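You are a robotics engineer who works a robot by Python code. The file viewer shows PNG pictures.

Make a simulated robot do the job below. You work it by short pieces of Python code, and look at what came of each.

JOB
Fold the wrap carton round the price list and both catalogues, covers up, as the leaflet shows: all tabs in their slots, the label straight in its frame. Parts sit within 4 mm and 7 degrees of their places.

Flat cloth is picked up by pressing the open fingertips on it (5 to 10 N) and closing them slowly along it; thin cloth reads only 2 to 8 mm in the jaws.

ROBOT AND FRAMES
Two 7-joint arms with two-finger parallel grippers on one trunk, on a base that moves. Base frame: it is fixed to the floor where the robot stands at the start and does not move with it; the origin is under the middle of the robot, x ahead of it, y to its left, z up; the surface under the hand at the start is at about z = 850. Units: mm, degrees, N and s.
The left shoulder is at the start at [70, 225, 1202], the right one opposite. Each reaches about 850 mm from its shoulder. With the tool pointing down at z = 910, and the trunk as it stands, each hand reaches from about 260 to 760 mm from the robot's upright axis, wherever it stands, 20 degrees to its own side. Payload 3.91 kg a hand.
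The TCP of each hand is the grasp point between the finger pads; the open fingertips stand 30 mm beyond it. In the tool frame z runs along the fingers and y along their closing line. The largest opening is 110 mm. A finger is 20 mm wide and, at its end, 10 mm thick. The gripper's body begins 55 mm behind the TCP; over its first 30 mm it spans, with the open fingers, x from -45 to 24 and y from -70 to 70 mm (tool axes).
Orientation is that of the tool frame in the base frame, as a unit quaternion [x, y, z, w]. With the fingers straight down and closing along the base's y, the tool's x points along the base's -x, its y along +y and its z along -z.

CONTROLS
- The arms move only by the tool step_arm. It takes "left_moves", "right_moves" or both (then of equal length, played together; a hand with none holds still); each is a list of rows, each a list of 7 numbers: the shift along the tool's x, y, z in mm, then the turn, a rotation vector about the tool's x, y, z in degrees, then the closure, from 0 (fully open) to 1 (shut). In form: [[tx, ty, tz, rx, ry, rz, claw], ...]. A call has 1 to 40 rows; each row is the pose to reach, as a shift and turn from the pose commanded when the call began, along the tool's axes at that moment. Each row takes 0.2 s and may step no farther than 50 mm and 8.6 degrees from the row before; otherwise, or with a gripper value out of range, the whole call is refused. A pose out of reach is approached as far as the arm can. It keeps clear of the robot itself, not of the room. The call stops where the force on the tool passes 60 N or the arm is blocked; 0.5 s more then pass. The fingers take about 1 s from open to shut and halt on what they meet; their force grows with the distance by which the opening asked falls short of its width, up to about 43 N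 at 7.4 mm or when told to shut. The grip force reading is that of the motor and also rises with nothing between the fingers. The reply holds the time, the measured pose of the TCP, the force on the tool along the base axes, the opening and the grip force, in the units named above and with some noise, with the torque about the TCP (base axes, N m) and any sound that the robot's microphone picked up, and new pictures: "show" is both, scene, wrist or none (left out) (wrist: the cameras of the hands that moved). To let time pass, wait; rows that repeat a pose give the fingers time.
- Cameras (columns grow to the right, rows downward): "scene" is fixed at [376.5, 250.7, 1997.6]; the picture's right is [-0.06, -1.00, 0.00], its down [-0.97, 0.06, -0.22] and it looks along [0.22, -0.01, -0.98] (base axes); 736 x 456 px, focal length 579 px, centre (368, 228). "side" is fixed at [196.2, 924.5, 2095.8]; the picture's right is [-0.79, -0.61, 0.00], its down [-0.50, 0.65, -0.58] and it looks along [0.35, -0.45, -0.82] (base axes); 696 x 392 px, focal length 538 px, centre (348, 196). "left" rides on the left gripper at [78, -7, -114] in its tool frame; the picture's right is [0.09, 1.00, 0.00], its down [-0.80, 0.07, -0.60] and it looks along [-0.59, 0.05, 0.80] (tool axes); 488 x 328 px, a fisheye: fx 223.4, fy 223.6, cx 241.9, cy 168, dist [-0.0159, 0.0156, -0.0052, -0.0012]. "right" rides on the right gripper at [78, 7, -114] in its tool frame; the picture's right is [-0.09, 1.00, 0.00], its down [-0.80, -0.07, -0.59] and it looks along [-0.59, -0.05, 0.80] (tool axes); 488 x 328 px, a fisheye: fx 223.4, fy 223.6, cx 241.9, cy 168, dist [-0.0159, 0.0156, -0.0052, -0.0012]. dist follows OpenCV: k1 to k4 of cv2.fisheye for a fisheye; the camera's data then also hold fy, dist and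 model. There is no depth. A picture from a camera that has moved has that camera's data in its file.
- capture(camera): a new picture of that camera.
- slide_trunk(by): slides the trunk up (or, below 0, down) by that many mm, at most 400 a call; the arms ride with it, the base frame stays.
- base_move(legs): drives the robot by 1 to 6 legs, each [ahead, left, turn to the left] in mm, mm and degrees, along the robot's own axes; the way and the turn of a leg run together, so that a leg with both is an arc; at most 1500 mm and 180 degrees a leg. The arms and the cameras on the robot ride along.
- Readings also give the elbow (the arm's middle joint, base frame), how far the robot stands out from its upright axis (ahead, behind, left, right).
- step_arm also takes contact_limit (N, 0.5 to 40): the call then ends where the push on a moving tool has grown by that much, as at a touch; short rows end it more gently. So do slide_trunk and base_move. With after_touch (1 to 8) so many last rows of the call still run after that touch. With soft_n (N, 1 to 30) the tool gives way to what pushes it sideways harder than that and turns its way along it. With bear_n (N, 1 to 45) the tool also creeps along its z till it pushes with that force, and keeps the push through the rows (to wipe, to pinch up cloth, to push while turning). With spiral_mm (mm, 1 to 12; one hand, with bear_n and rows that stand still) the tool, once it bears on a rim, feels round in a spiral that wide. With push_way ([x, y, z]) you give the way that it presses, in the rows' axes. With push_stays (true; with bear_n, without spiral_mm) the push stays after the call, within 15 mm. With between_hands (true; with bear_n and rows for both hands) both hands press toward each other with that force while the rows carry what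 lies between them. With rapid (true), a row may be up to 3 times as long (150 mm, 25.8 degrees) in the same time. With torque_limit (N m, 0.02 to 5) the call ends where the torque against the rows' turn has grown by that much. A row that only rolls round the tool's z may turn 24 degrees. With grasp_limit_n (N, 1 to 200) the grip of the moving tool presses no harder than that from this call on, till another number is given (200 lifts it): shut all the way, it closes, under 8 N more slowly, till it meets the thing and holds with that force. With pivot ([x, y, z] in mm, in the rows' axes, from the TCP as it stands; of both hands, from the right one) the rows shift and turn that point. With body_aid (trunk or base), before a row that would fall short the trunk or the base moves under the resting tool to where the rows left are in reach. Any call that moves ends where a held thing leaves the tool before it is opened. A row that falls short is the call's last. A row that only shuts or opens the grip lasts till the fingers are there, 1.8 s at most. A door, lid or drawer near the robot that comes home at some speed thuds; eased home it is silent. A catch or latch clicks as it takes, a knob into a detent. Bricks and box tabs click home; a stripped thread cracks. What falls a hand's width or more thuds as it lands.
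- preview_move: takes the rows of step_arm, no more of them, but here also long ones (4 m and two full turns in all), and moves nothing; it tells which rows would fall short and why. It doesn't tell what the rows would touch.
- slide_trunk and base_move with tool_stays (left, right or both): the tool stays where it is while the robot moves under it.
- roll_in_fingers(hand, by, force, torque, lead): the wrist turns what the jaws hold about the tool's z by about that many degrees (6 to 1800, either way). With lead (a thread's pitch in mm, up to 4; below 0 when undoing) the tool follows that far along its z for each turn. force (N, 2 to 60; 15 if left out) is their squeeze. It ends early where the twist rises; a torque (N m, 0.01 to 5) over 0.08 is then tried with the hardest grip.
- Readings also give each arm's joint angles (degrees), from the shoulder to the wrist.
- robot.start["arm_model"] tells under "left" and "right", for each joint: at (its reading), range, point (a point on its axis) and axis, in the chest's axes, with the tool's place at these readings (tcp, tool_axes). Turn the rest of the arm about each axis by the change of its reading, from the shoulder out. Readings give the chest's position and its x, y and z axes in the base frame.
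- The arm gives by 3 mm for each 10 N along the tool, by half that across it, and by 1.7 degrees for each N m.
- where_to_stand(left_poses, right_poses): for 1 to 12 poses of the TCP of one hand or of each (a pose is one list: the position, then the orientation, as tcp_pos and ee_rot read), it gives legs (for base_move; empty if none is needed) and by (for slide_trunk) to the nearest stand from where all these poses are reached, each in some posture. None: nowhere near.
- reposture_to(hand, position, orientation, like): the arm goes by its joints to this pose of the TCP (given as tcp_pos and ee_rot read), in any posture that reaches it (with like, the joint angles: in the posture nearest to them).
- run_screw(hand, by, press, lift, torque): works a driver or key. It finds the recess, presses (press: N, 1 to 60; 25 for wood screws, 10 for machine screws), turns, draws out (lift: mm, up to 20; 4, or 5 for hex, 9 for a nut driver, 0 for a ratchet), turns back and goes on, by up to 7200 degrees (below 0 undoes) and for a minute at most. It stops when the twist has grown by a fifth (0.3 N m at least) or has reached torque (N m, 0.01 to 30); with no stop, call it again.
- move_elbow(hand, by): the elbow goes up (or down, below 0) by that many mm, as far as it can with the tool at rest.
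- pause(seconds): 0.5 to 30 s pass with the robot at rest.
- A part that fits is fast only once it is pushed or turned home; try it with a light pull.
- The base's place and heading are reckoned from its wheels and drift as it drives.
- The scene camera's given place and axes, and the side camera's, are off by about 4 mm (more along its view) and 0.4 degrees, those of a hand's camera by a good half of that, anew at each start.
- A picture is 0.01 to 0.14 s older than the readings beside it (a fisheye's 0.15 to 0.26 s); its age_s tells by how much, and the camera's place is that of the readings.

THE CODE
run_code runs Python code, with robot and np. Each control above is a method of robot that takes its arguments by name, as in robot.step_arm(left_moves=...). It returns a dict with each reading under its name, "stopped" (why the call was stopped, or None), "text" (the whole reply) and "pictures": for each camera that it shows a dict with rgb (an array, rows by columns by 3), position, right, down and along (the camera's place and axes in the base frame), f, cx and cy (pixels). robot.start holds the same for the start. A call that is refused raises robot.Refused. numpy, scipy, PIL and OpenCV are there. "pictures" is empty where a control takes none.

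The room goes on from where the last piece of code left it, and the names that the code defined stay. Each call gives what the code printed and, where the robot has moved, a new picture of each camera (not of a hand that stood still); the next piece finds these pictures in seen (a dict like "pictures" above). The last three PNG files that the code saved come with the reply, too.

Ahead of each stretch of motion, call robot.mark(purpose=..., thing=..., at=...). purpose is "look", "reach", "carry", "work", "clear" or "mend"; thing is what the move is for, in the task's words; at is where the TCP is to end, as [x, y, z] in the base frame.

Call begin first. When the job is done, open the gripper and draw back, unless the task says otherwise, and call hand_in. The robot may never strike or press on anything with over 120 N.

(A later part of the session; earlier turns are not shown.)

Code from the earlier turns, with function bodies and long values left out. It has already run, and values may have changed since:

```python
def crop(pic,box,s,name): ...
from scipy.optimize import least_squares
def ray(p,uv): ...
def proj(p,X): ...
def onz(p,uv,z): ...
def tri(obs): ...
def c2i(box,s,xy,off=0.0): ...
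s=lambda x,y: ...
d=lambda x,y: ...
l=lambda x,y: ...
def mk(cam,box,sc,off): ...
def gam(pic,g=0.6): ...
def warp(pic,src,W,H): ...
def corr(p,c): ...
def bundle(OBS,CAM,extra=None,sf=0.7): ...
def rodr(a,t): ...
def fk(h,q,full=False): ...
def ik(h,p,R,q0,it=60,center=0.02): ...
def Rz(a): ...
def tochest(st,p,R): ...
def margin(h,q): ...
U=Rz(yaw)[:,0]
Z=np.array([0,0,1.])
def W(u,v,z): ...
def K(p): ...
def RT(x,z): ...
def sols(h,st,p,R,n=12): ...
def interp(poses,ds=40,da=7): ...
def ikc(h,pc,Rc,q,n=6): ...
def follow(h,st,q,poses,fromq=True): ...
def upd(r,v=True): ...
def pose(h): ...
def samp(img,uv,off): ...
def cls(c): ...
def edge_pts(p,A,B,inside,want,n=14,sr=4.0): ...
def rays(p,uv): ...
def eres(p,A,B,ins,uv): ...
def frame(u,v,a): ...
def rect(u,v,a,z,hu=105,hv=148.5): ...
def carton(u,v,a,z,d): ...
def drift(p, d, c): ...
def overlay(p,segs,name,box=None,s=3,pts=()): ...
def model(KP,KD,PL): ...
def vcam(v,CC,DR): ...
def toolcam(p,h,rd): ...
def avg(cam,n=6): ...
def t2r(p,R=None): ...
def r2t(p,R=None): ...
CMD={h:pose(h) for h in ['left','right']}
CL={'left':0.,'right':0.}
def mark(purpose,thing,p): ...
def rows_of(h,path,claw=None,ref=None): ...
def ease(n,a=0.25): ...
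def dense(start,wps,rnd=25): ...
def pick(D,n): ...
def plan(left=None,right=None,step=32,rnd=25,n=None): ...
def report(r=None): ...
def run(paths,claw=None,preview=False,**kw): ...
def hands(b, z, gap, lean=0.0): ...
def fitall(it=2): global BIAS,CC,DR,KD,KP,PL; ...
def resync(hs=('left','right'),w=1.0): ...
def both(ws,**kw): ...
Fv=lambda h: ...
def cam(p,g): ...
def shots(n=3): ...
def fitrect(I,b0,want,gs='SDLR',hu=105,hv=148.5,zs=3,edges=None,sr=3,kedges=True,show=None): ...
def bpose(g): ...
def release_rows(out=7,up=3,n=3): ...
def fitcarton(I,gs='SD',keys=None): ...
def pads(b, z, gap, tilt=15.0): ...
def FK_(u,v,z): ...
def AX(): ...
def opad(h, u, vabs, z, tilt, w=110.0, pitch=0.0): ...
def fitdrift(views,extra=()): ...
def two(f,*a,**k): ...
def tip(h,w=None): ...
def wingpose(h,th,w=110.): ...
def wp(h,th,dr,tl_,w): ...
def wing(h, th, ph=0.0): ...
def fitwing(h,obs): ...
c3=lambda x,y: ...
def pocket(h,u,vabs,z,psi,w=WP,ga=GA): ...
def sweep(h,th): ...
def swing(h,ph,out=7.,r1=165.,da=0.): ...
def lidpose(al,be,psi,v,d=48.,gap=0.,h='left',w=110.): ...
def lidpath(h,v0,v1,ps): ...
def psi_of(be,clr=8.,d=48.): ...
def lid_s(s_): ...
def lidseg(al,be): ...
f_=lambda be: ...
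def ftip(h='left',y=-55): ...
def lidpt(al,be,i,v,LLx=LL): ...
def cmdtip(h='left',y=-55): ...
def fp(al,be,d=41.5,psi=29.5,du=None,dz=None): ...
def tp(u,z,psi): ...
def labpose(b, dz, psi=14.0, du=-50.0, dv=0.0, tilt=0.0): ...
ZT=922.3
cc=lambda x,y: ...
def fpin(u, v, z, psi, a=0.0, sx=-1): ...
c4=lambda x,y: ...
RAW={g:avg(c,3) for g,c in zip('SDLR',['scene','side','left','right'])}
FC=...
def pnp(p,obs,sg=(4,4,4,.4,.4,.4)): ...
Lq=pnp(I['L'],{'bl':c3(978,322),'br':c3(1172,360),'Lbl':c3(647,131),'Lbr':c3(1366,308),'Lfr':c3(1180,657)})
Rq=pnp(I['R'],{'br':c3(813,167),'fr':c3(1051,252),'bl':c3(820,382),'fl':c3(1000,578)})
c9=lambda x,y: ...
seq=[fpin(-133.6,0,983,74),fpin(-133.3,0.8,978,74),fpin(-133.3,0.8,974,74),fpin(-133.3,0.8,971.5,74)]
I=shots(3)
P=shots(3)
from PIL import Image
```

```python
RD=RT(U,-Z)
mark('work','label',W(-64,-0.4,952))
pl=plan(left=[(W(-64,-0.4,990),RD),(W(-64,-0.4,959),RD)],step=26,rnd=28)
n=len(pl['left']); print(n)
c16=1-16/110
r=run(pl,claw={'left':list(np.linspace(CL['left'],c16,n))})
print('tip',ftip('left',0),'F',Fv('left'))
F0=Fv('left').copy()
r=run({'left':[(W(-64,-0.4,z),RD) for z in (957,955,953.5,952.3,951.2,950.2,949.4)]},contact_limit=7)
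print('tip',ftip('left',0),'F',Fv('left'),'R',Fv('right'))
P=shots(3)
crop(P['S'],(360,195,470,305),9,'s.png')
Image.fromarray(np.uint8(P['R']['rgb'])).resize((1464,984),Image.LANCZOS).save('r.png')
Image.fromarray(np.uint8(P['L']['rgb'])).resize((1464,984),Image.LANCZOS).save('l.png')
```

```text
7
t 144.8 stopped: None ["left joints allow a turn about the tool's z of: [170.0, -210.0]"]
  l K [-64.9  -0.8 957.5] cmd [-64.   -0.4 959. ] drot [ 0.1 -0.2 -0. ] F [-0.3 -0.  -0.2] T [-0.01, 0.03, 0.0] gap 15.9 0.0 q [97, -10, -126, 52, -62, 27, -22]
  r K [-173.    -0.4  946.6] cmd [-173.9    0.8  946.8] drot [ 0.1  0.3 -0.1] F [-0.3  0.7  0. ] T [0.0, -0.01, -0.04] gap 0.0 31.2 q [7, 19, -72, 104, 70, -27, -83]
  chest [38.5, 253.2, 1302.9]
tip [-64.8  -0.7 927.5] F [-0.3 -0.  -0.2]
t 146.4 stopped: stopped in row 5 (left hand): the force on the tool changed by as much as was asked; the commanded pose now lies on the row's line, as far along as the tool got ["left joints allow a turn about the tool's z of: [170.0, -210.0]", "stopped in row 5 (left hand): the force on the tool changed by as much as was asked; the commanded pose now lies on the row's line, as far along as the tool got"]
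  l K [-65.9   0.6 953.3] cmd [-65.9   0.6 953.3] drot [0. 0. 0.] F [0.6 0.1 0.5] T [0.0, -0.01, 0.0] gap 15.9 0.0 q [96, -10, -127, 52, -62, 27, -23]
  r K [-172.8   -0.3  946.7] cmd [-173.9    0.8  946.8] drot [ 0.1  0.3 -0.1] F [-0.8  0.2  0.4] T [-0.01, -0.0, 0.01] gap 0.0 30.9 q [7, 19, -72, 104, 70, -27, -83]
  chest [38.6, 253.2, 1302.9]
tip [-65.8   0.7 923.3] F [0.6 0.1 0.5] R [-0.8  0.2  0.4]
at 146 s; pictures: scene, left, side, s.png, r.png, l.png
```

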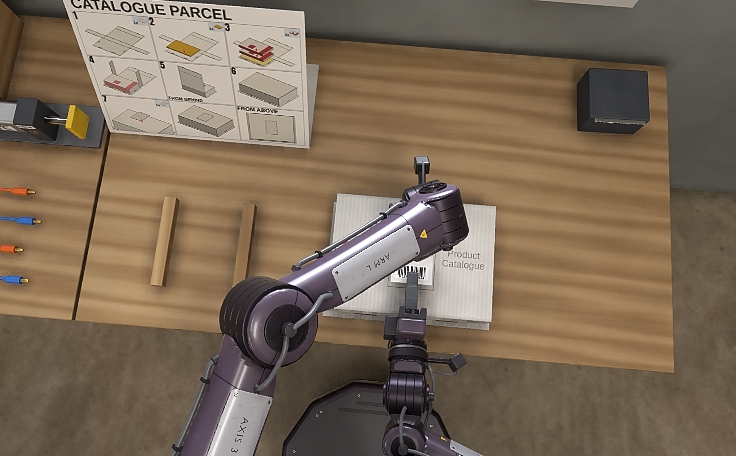

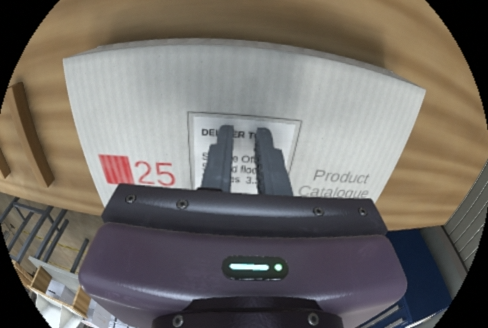

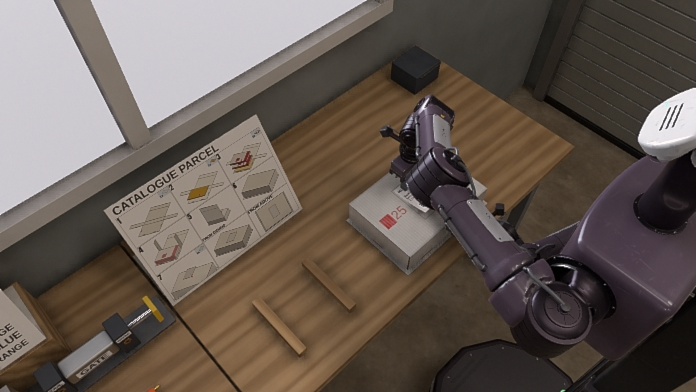

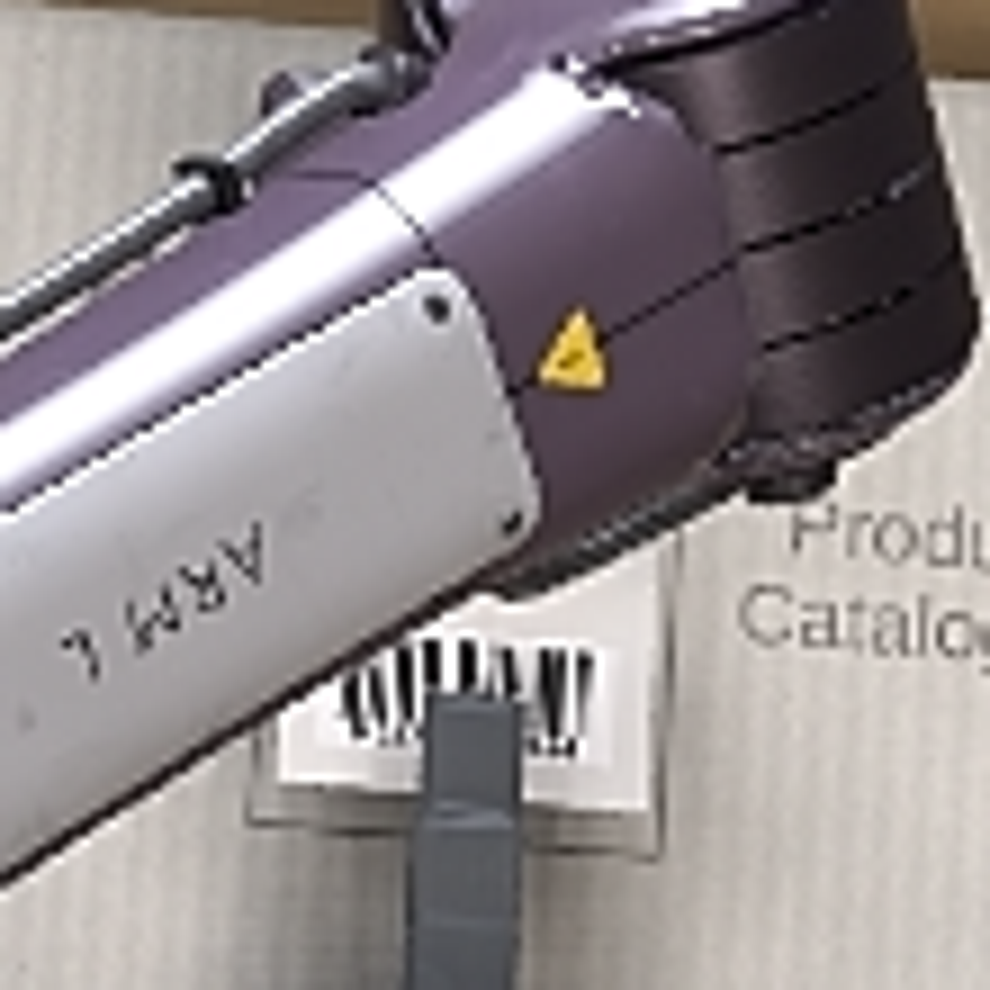

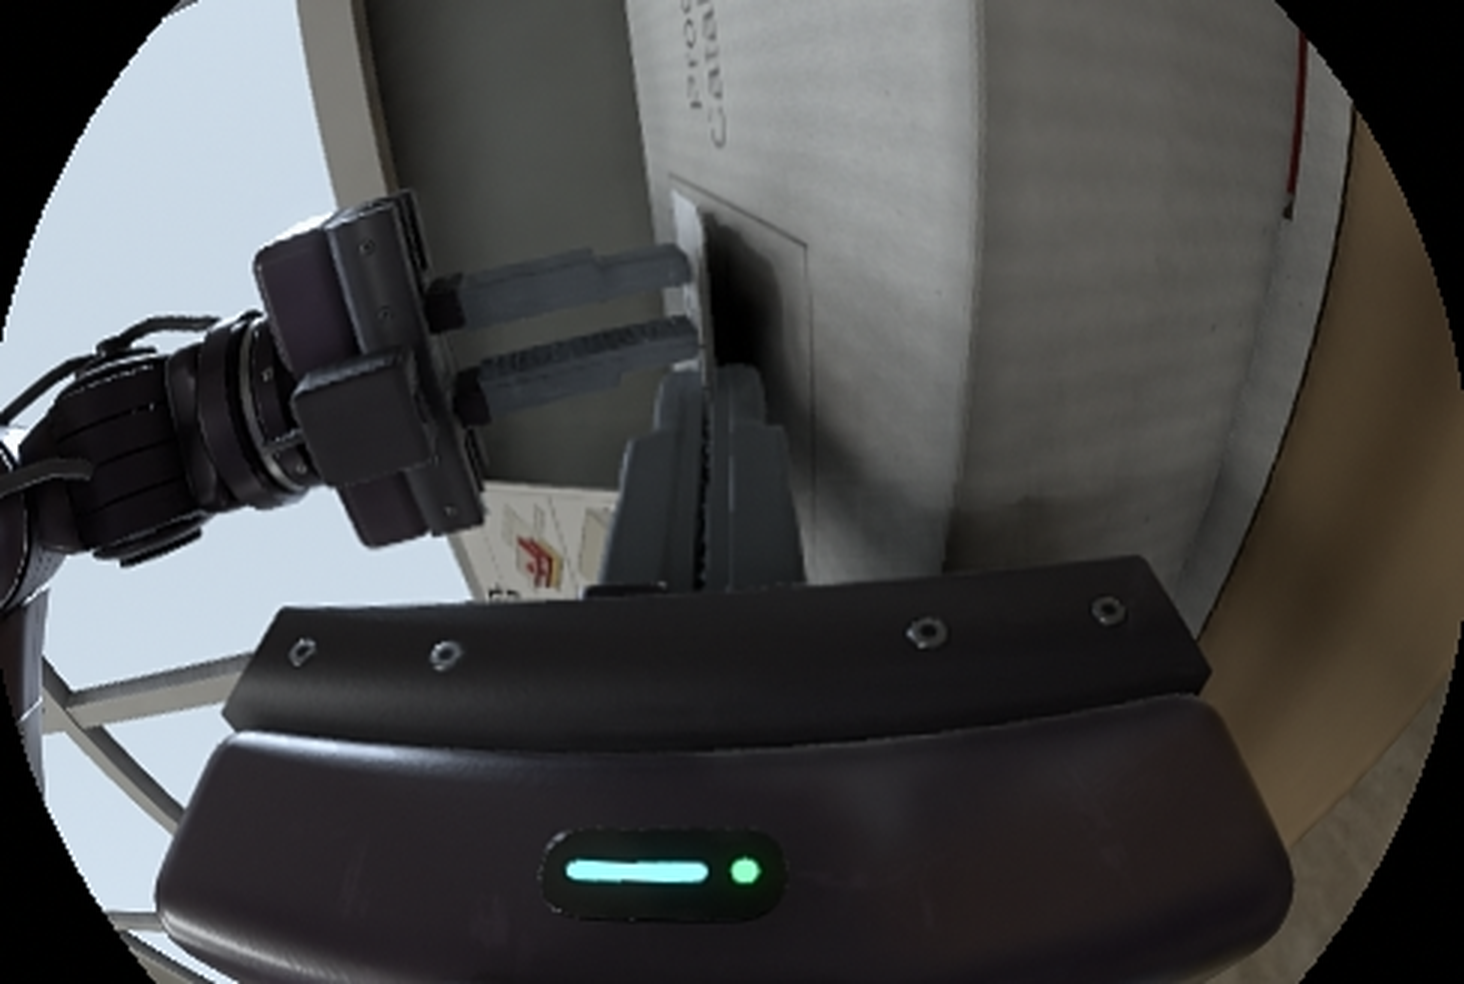

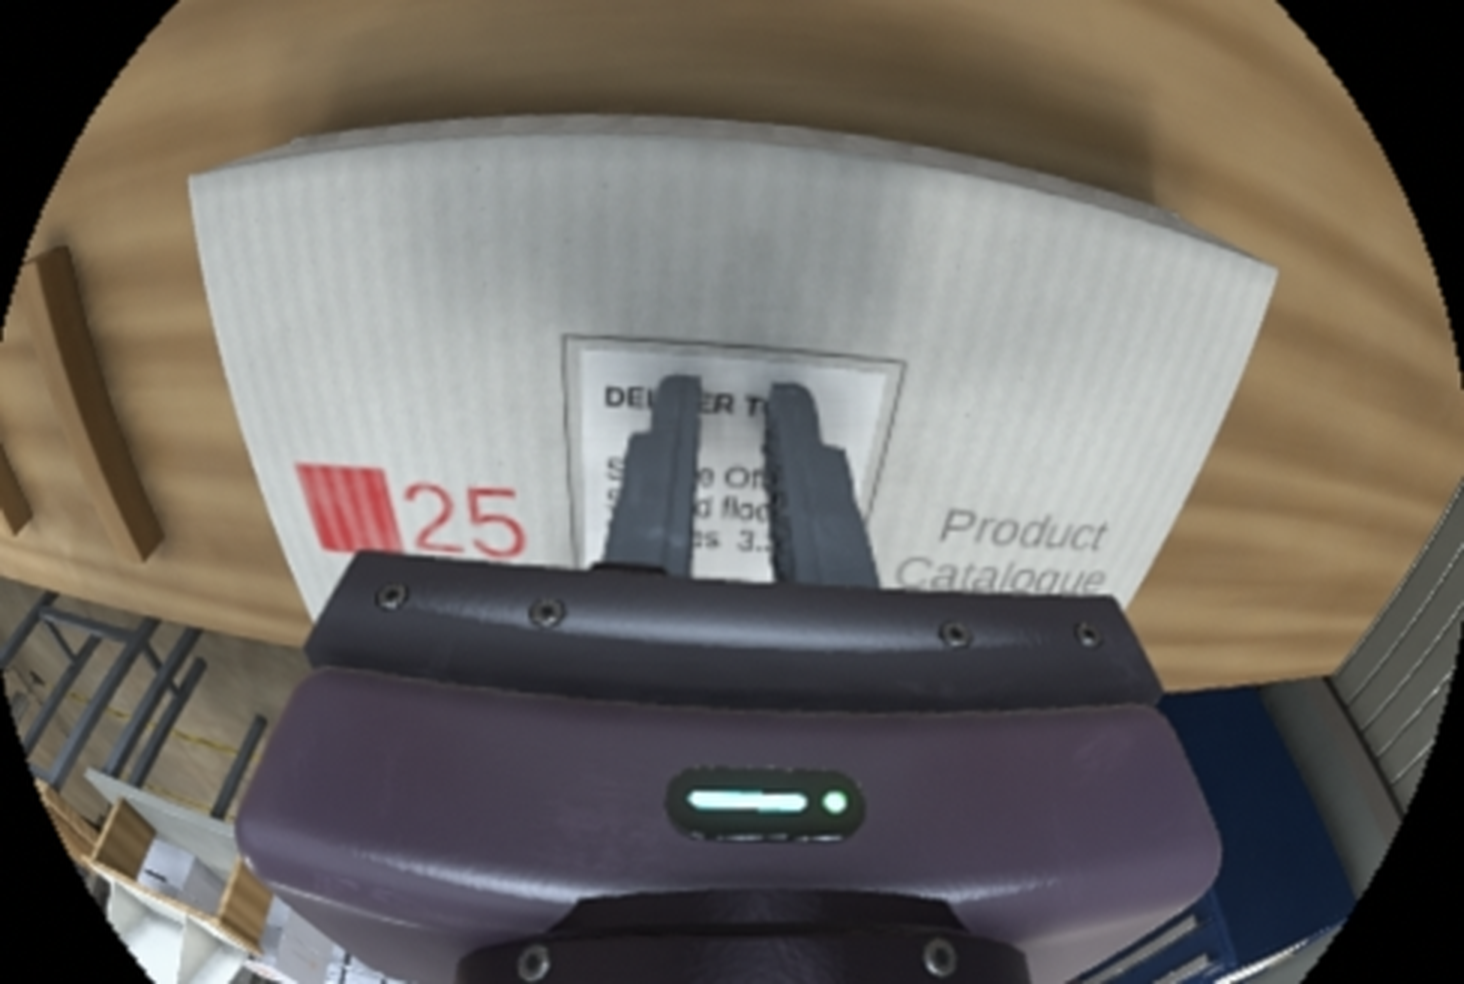

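```python
pL,RL=r2t(*CMD['left'])
mark('work','label',pL-2.0*Z)
r=run({'left':[(pL-1.0*Z,RL),(pL-2.0*Z,RL)]})
print('tip',ftip('left',0),'F',Fv('left'))
if Fv('left')[2]>2.5:
    mark('clear','label',fpin(-205,0,947,74)[0])
    c12=1-12.5/110
    rp=[fpin(-144.6,0.8,940.0,74),fpin(-144.0,0.8,942.0,74),fpin(-143.8,0.8,943,74),fpin(-144.5,0.8,943,74),fpin(-149,0.8,943,74),fpin(-158,0.7,943.3,74),fpin(-170,0.5,944,74),fpin(-186,0.3,945,74),fpin(-205,0,947,74)]
    r=run({'right':rp[:4]},claw={'right':c12})
    print('F',Fv('left'),Fv('right'))
    r=run({'right':rp[4:]},claw={'right':c12})
    print('F',Fv('left'),Fv('right'))
P=shots(3)
crop(P['S'],(360,195,470,305),9,'s.png')
Image.fromarray(np.uint8(P['R']['rgb'])).resize((1464,984),Image.LANCZOS).save('r.png')
Image.fromarray(np.uint8(P['L']['rgb'])).resize((1464,984),Image.LANCZOS).save('l.png')
```

```text
t 147.5 stopped: None ["left joints allow a turn about the tool's z of: [170.0, -210.0]"]
  l K [-65.8  -0.2 954.5] cmd [-65.9   0.6 951.3] drot [-0.1  0.1 -0. ] F [-0.6  0.3  4.5] T [-0.06, 0.12, 0.01] gap 15.9 0.0 q [96, -10, -127, 52, -62, 27, -23]
  r K [-172.9   -0.3  946.8] cmd [-173.9    0.8  946.8] drot [ 0.1  0.3 -0.1] F [ 0.9 -0.3 -0.6] T [-0.02, 0.01, -0.02] gap 0.0 31.2 q [7, 19, -72, 104, 70, -27, -83]
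  chest [38.0, 253.4, 1303.0]
tip [-65.8  -0.2 924.5] F [-0.6  0.3  4.5]
t 149.3 stopped: None ["right joints allow a turn about the tool's z of: [240.0, -90.0]"]
  l K [-65.7  -0.2 954.4] cmd [-65.9   0.6 951.3] drot [-0.   0.1 -0.1] F [-0.5 -0.4  5. ] T [-0.04, 0.02, -0.03] gap 15.7 0.0 q [96, -10, -127, 52, -62, 27, -23]
  r K [-172.1    1.5  949.5] cmd [-173.3    0.8  951.3] drot [ 0.1  0.3 -0.1] F [0.5 0.1 0.5] T [0.0, -0.03, 0.02] gap 13.2 0.1 q [7, 19, -72, 105, 71, -28, -84]
  chest [37.0, 252.0, 1301.4]
F [-0.5 -0.4  5. ] [0.5 0.1 0.5]
t 150.8 stopped: None ["right joints allow a turn about the tool's z of: [240.0, -80.0]"]
  l K [-65.7  -0.2 954.4] cmd [-65.9   0.6 951.3] drot [-0.1  0.1 -0.1] F [-1.7  0.5  5.4] T [-0.04, 0.03, -0.01] gap 15.8 0.0 q [96, -10, -127, 52, -62, 27, -23]
  r K [-232.8   -0.9  955. ] cmd [-233.8   -0.   955.3] drot [ 0.1  0.4 -0.1] F [0.1 0.8 0.1] T [-0.01, -0.02, 0.01] gap 13.2 0.1 q [-8, 18, -68, 112, 70, -17, -93]
  chest [36.6, 252.2, 1301.6]
F [-1.7  0.5  5.4] [0.1 0.8 0.1]
at 151 s; pictures: scene, right, side, s.png, r.png, l.png
```

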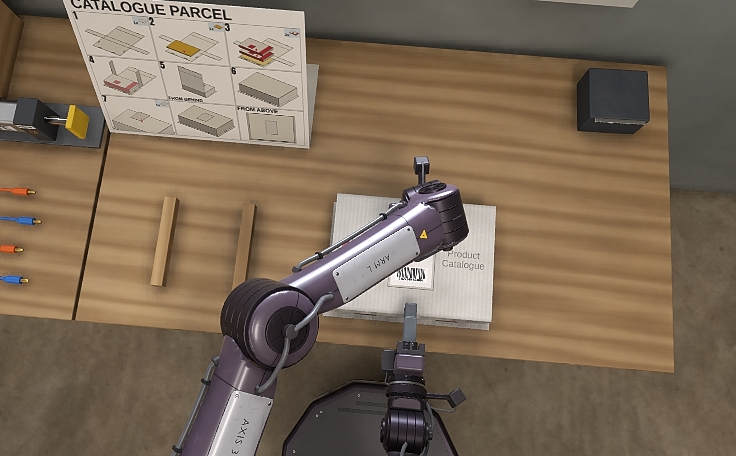

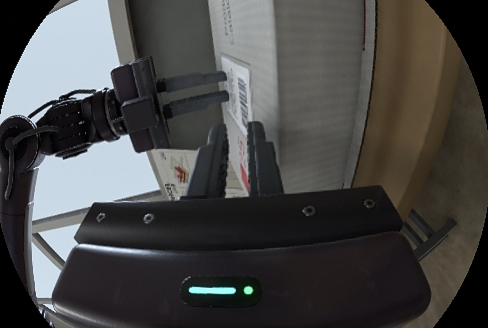

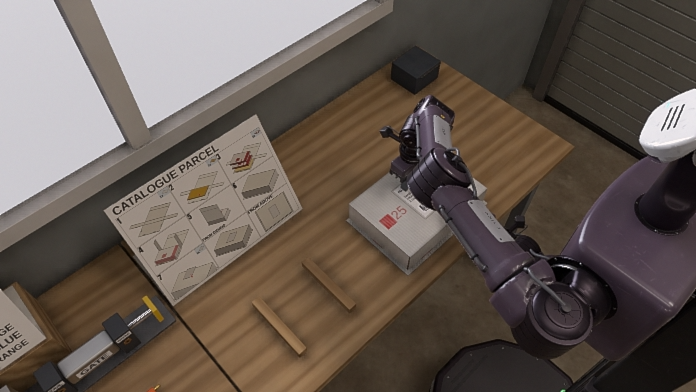

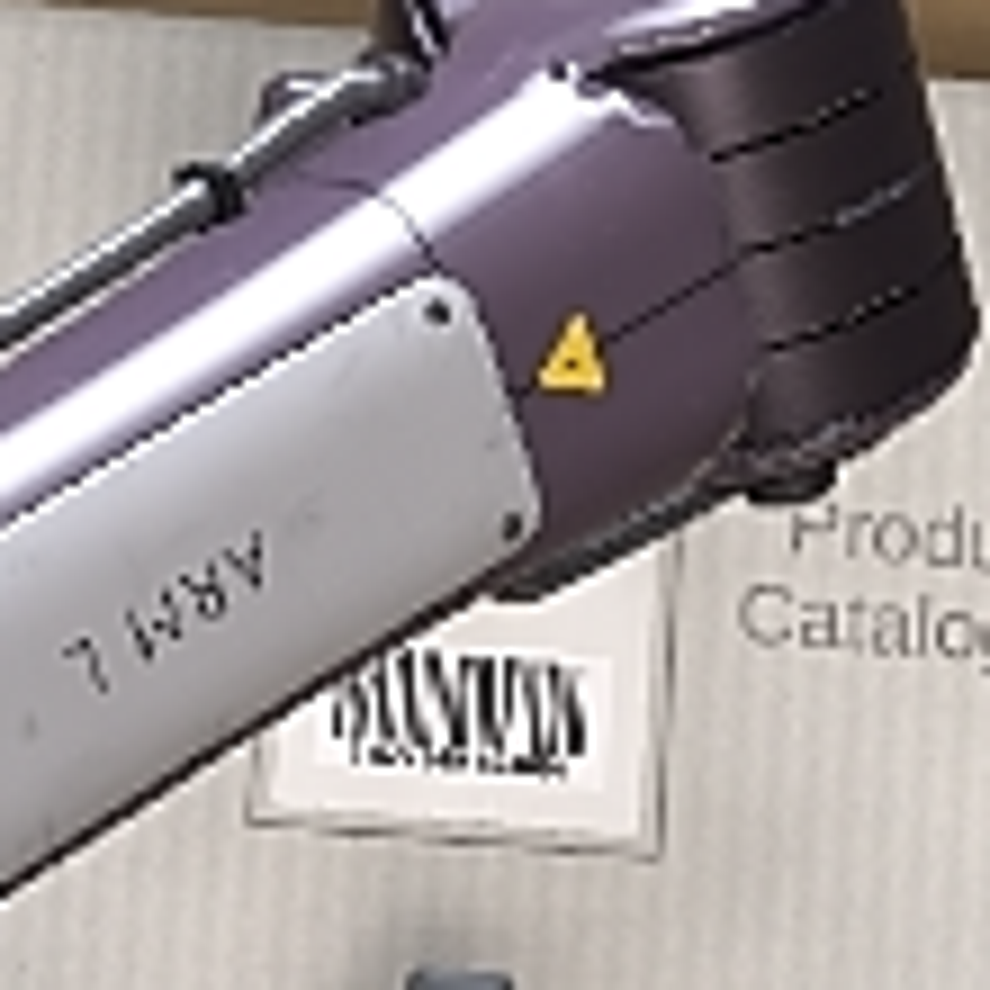

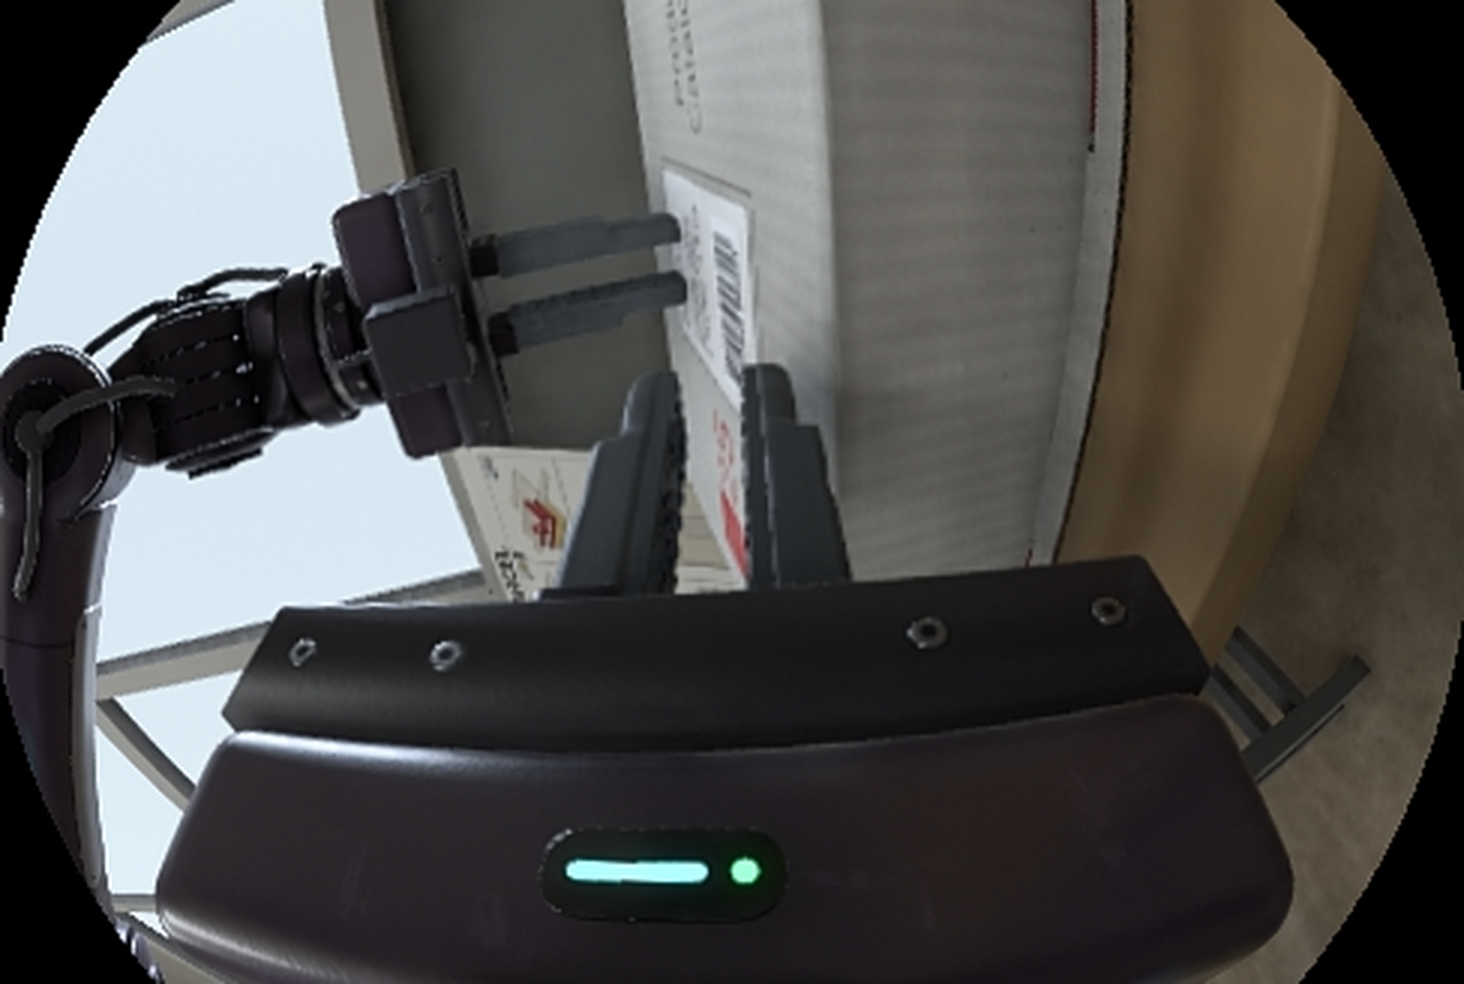

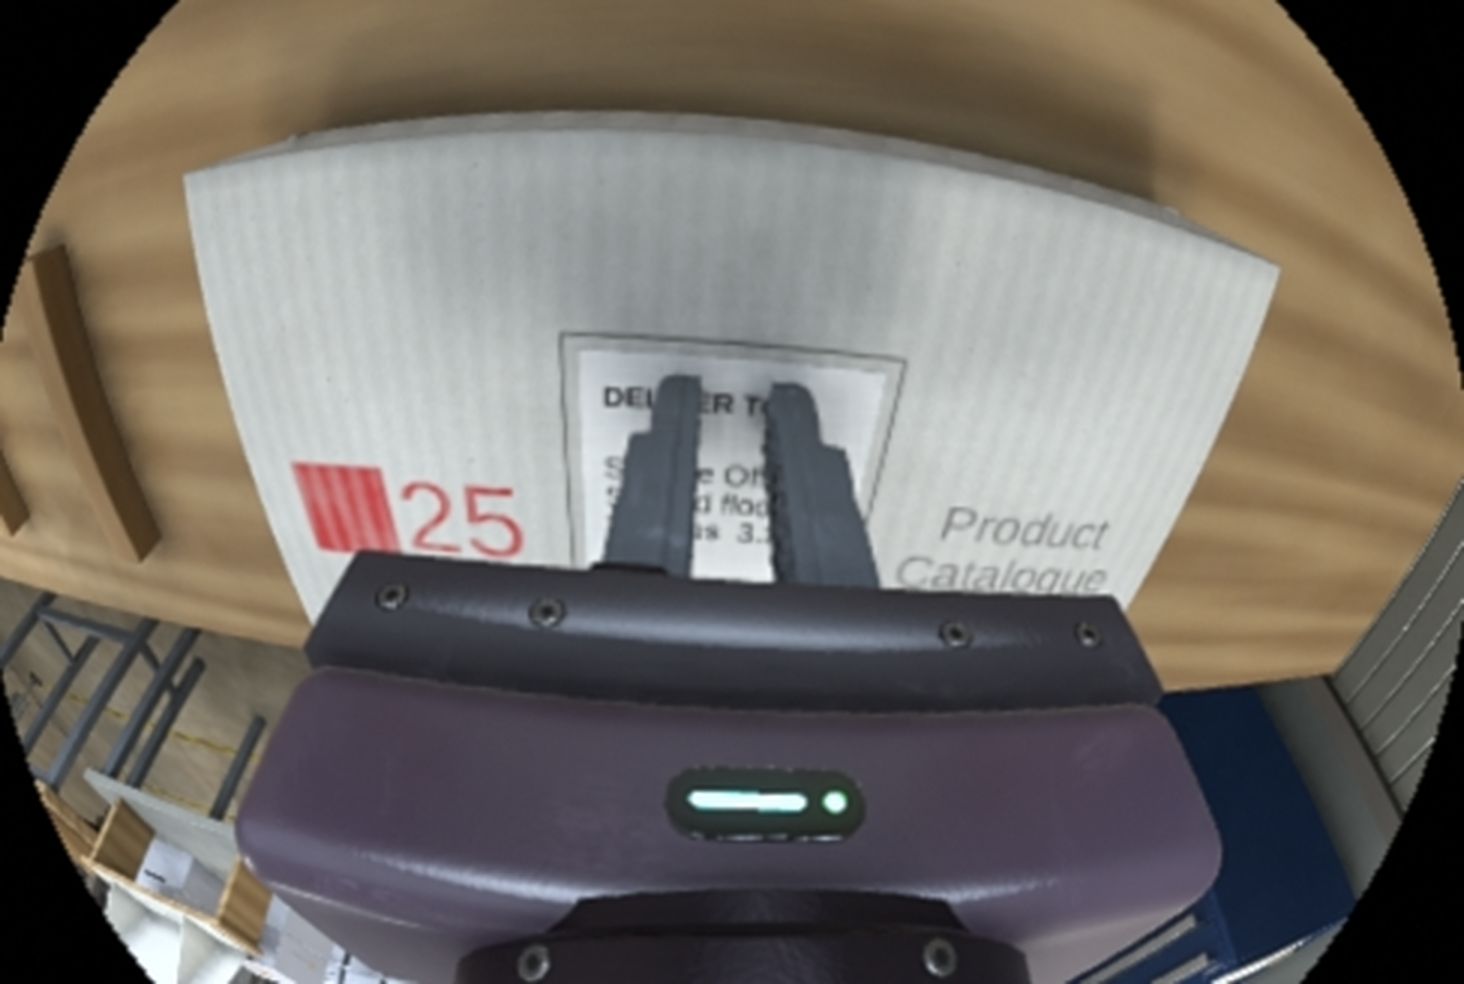

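```python
P0=P
pL,RL=r2t(*CMD['left']); print(K(pL))
mark('work','label',W(-158,0,952))
r=run({'left':[(W(u,0.2,951.3),RD) for u in (-67.5,-70,-73)]})
print('tip',ftip('left',0),'F',Fv('left'))
P=shots(4)
a=Image.fromarray(np.uint8(P0['S']['rgb'])).crop((380,250,445,300)).resize((780,600),Image.BICUBIC)
b=Image.fromarray(np.uint8(P['S']['rgb'])).crop((380,250,445,300)).resize((780,600),Image.BICUBIC)
im=Image.new('RGB',(1560,600)); im.paste(a,(0,0)); im.paste(b,(780,0)); im.save('s.png')
a=Image.fromarray(np.uint8(P0['L']['rgb'])).crop((175,90,315,200)).resize((770,605),Image.BICUBIC)
b=Image.fromarray(np.uint8(P['L']['rgb'])).crop((175,90,315,200)).resize((770,605),Image.BICUBIC)
im=Image.new('RGB',(1540,605)); im.paste(a,(0,0)); im.paste(b,(770,0)); im.save('l.png')
crop(P['S'],(60,0,325,155),6,'leaf.png')
```

```text
[-65.9   0.6 951.3]
t 151.7 stopped: None ["left joints allow a turn about the tool's z of: [170.0, -210.0]"]
  l K [-72.3  -0.4 953.4] cmd [-73.    0.2 951.3] drot [ 0.   0.  -0.1] F [ 1.8 -1.1  3.3] T [0.03, -0.09, -0.02] gap 15.8 0.1 q [96, -10, -126, 54, -62, 26, -22]
  r K [-233.    -0.4  955.4] cmd [-233.8   -0.   955.3] drot [ 0.2  0.3 -0.1] F [0.1 0.6 0. ] T [0.03, 0.0, 0.01] gap 13.2 0.0 q [-8, 18, -68, 112, 70, -17, -93]
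  chest [37.3, 252.1, 1301.5]
tip [-72.3  -0.4 923.4] F [ 1.8 -1.1  3.3]
at 152 s; pictures: scene, left, side, s.png, l.png, leaf.png
```

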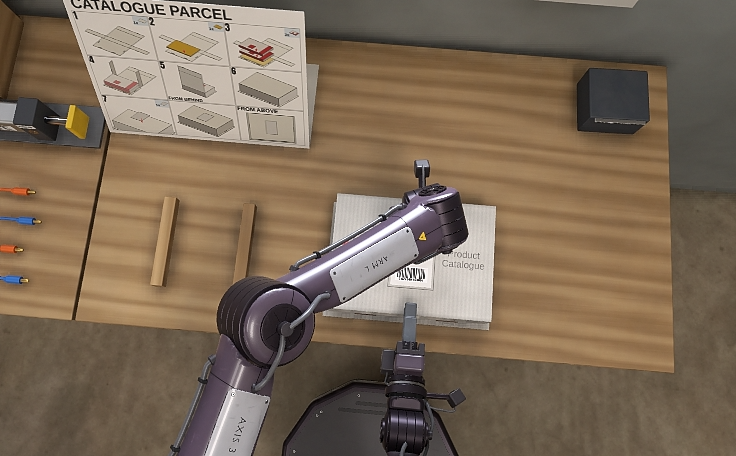

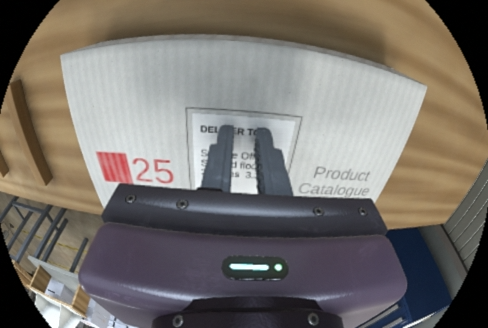

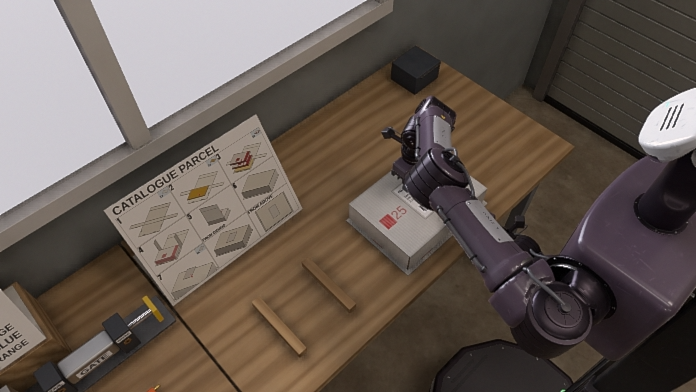

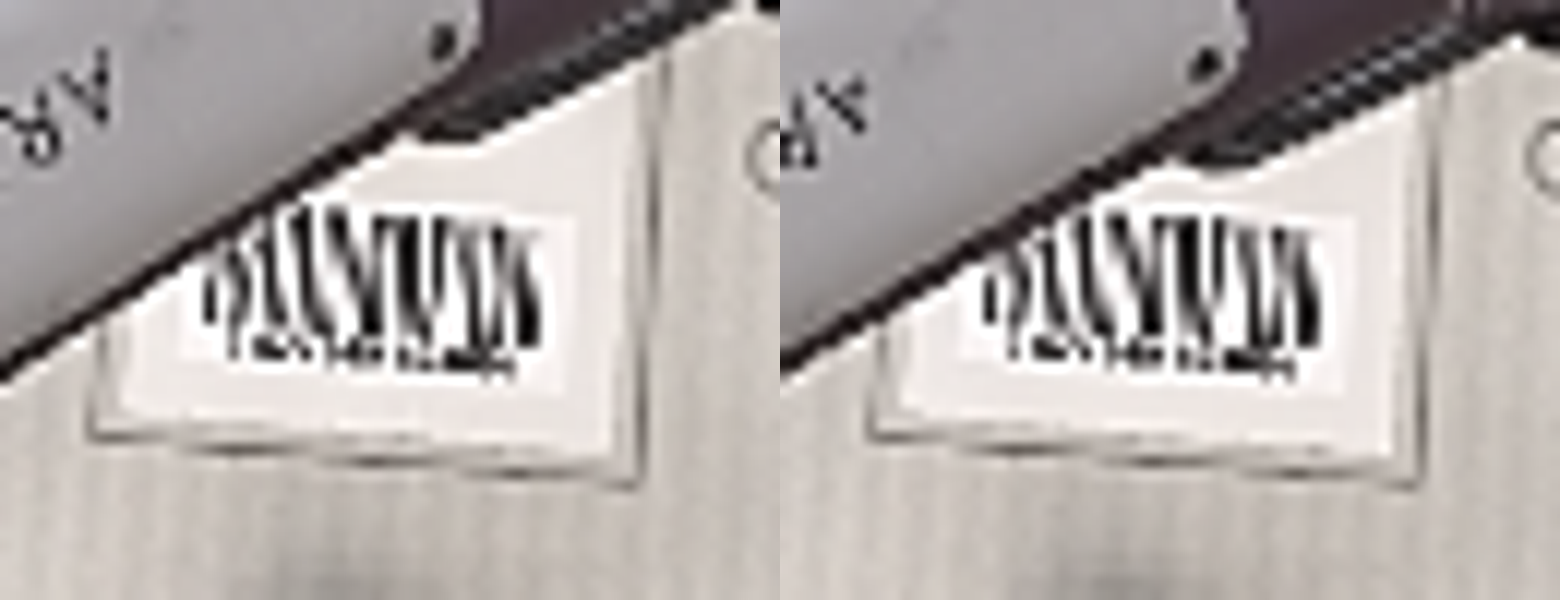

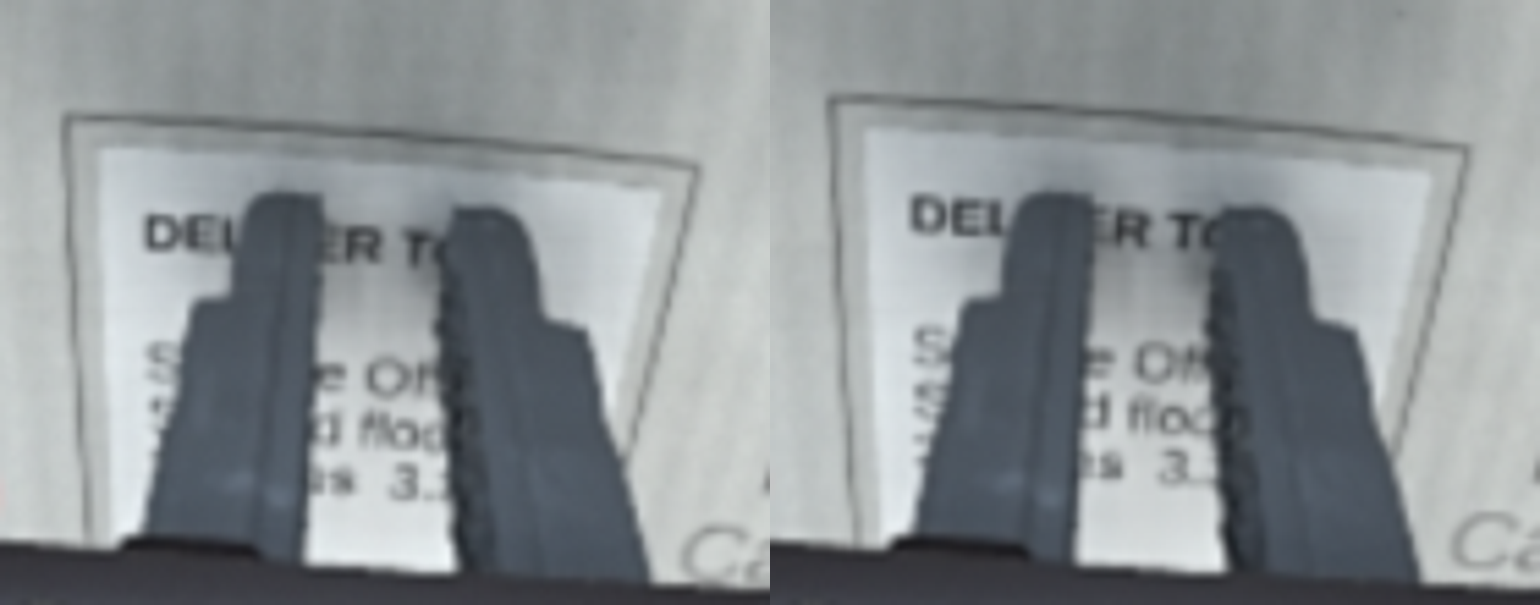

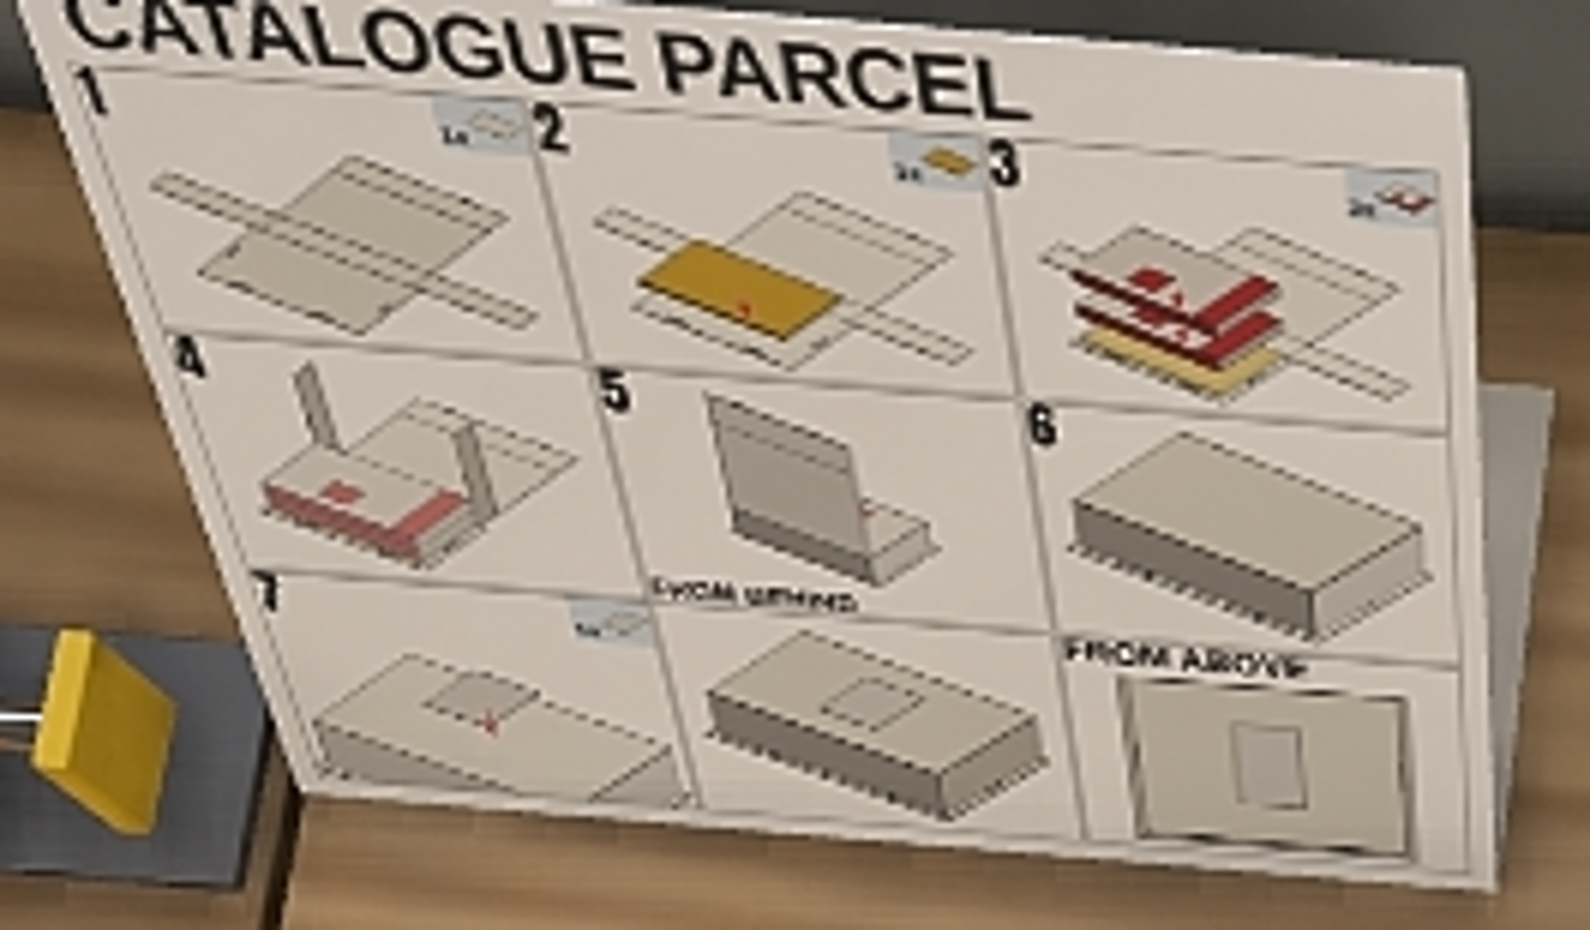

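```python
mark('work','label',W(-157,0,953))
us=[-77,-83,-91,-100,-109,-118,-127,-136,-144,-151,-156,-158]
r=run({'left':[(W(u,0.0,951.0),RD) for u in us]},bear_n=6)
print(r['text'][:1500])
print('tip',ftip('left',0),'F',Fv('left'))
P=shots(3)
crop(P['S'],(360,195,470,305),9,'s.png')
crop(P['R'],(120,0,400,200),5,'r.png')
crop(P['L'],(120,20,380,200),5,'l.png')
```

```text
t 154.5 stopped: None ["left joints allow a turn about the tool's z of: [180.0, -190.0]"]
  l K [-158.1   -0.5  954.2] cmd [-158.    0.  951.] drot [-0.1 -0.  -0. ] F [2.8 0.6 6.2] T [-0.04, -0.16, 0.02] gap 15.8 0.1 q [99, 0, -118, 80, -63, 13, -9]
  r K [-232.7   -0.5  955.3] cmd [-233.8   -0.   955.3] drot [ 0.1  0.4 -0.1] F [0.5 0.1 0.1] T [0.02, 0.0, -0.01] gap 13.2 0.1 q [-8, 18, -68, 112, 70, -17, -93]
  chest [37.2, 252.2, 1301.6]
time_s: 154.5
left_tcp_pos: [497.6, 145.0, 954.2]
left_ee_rot: [0.997, -0.079, 0.0, 0.001]
left_force: [2.9, 0.2, 6.2]
left_wrist_torque: [-0.06, -0.15, 0.02]
left_finger_gap: 15.8
left_grasp_force: 0.1
left_joint angles: [98.6, 0.1, -118.4, 80.1, -63.3, 13.1, -9.0]
left_elbow: [431.5, 402.1, 1336.2]
right_tcp_pos: [423.9, 156.7, 955.3]
right_ee_rot: [-0.519, 0.61, -0.456, 0.389]
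right_force: [0.5, 0.0, 0.1]
right_wrist_torque: [0.02, 0.0, -0.01]
right_finger_gap: 13.2
right_grasp_force: 0.1
right_joint angles: [-7.6, 17.6, -67.9, 112.3, 69.9, -16.7, -93.2]
right_elbow: [25.8, -46.1, 1013.5]
left joints allow a turn about the tool's z of: [180.0, -190.0]
trunk travel left (down, up): [-797.0, 143.0]
robot x, y, heading: [35.8, 249.9, -9.2]
stands out: [580.0, 265.0, 289.0, 365.0]
chest position: [37.2, 252.2, 1301.6]
chest axes: [[0.9873, -0.1587, -0.0033], [0.1587, 0.9873, 0.0004], [0.0032, -0.0009, 1.0]]
tip [-158.1   -0.6  924.2] F [2.8 0.6 6.2]
at 155 s; pictures: scene, left, side, s.png, r.png, l.png
```

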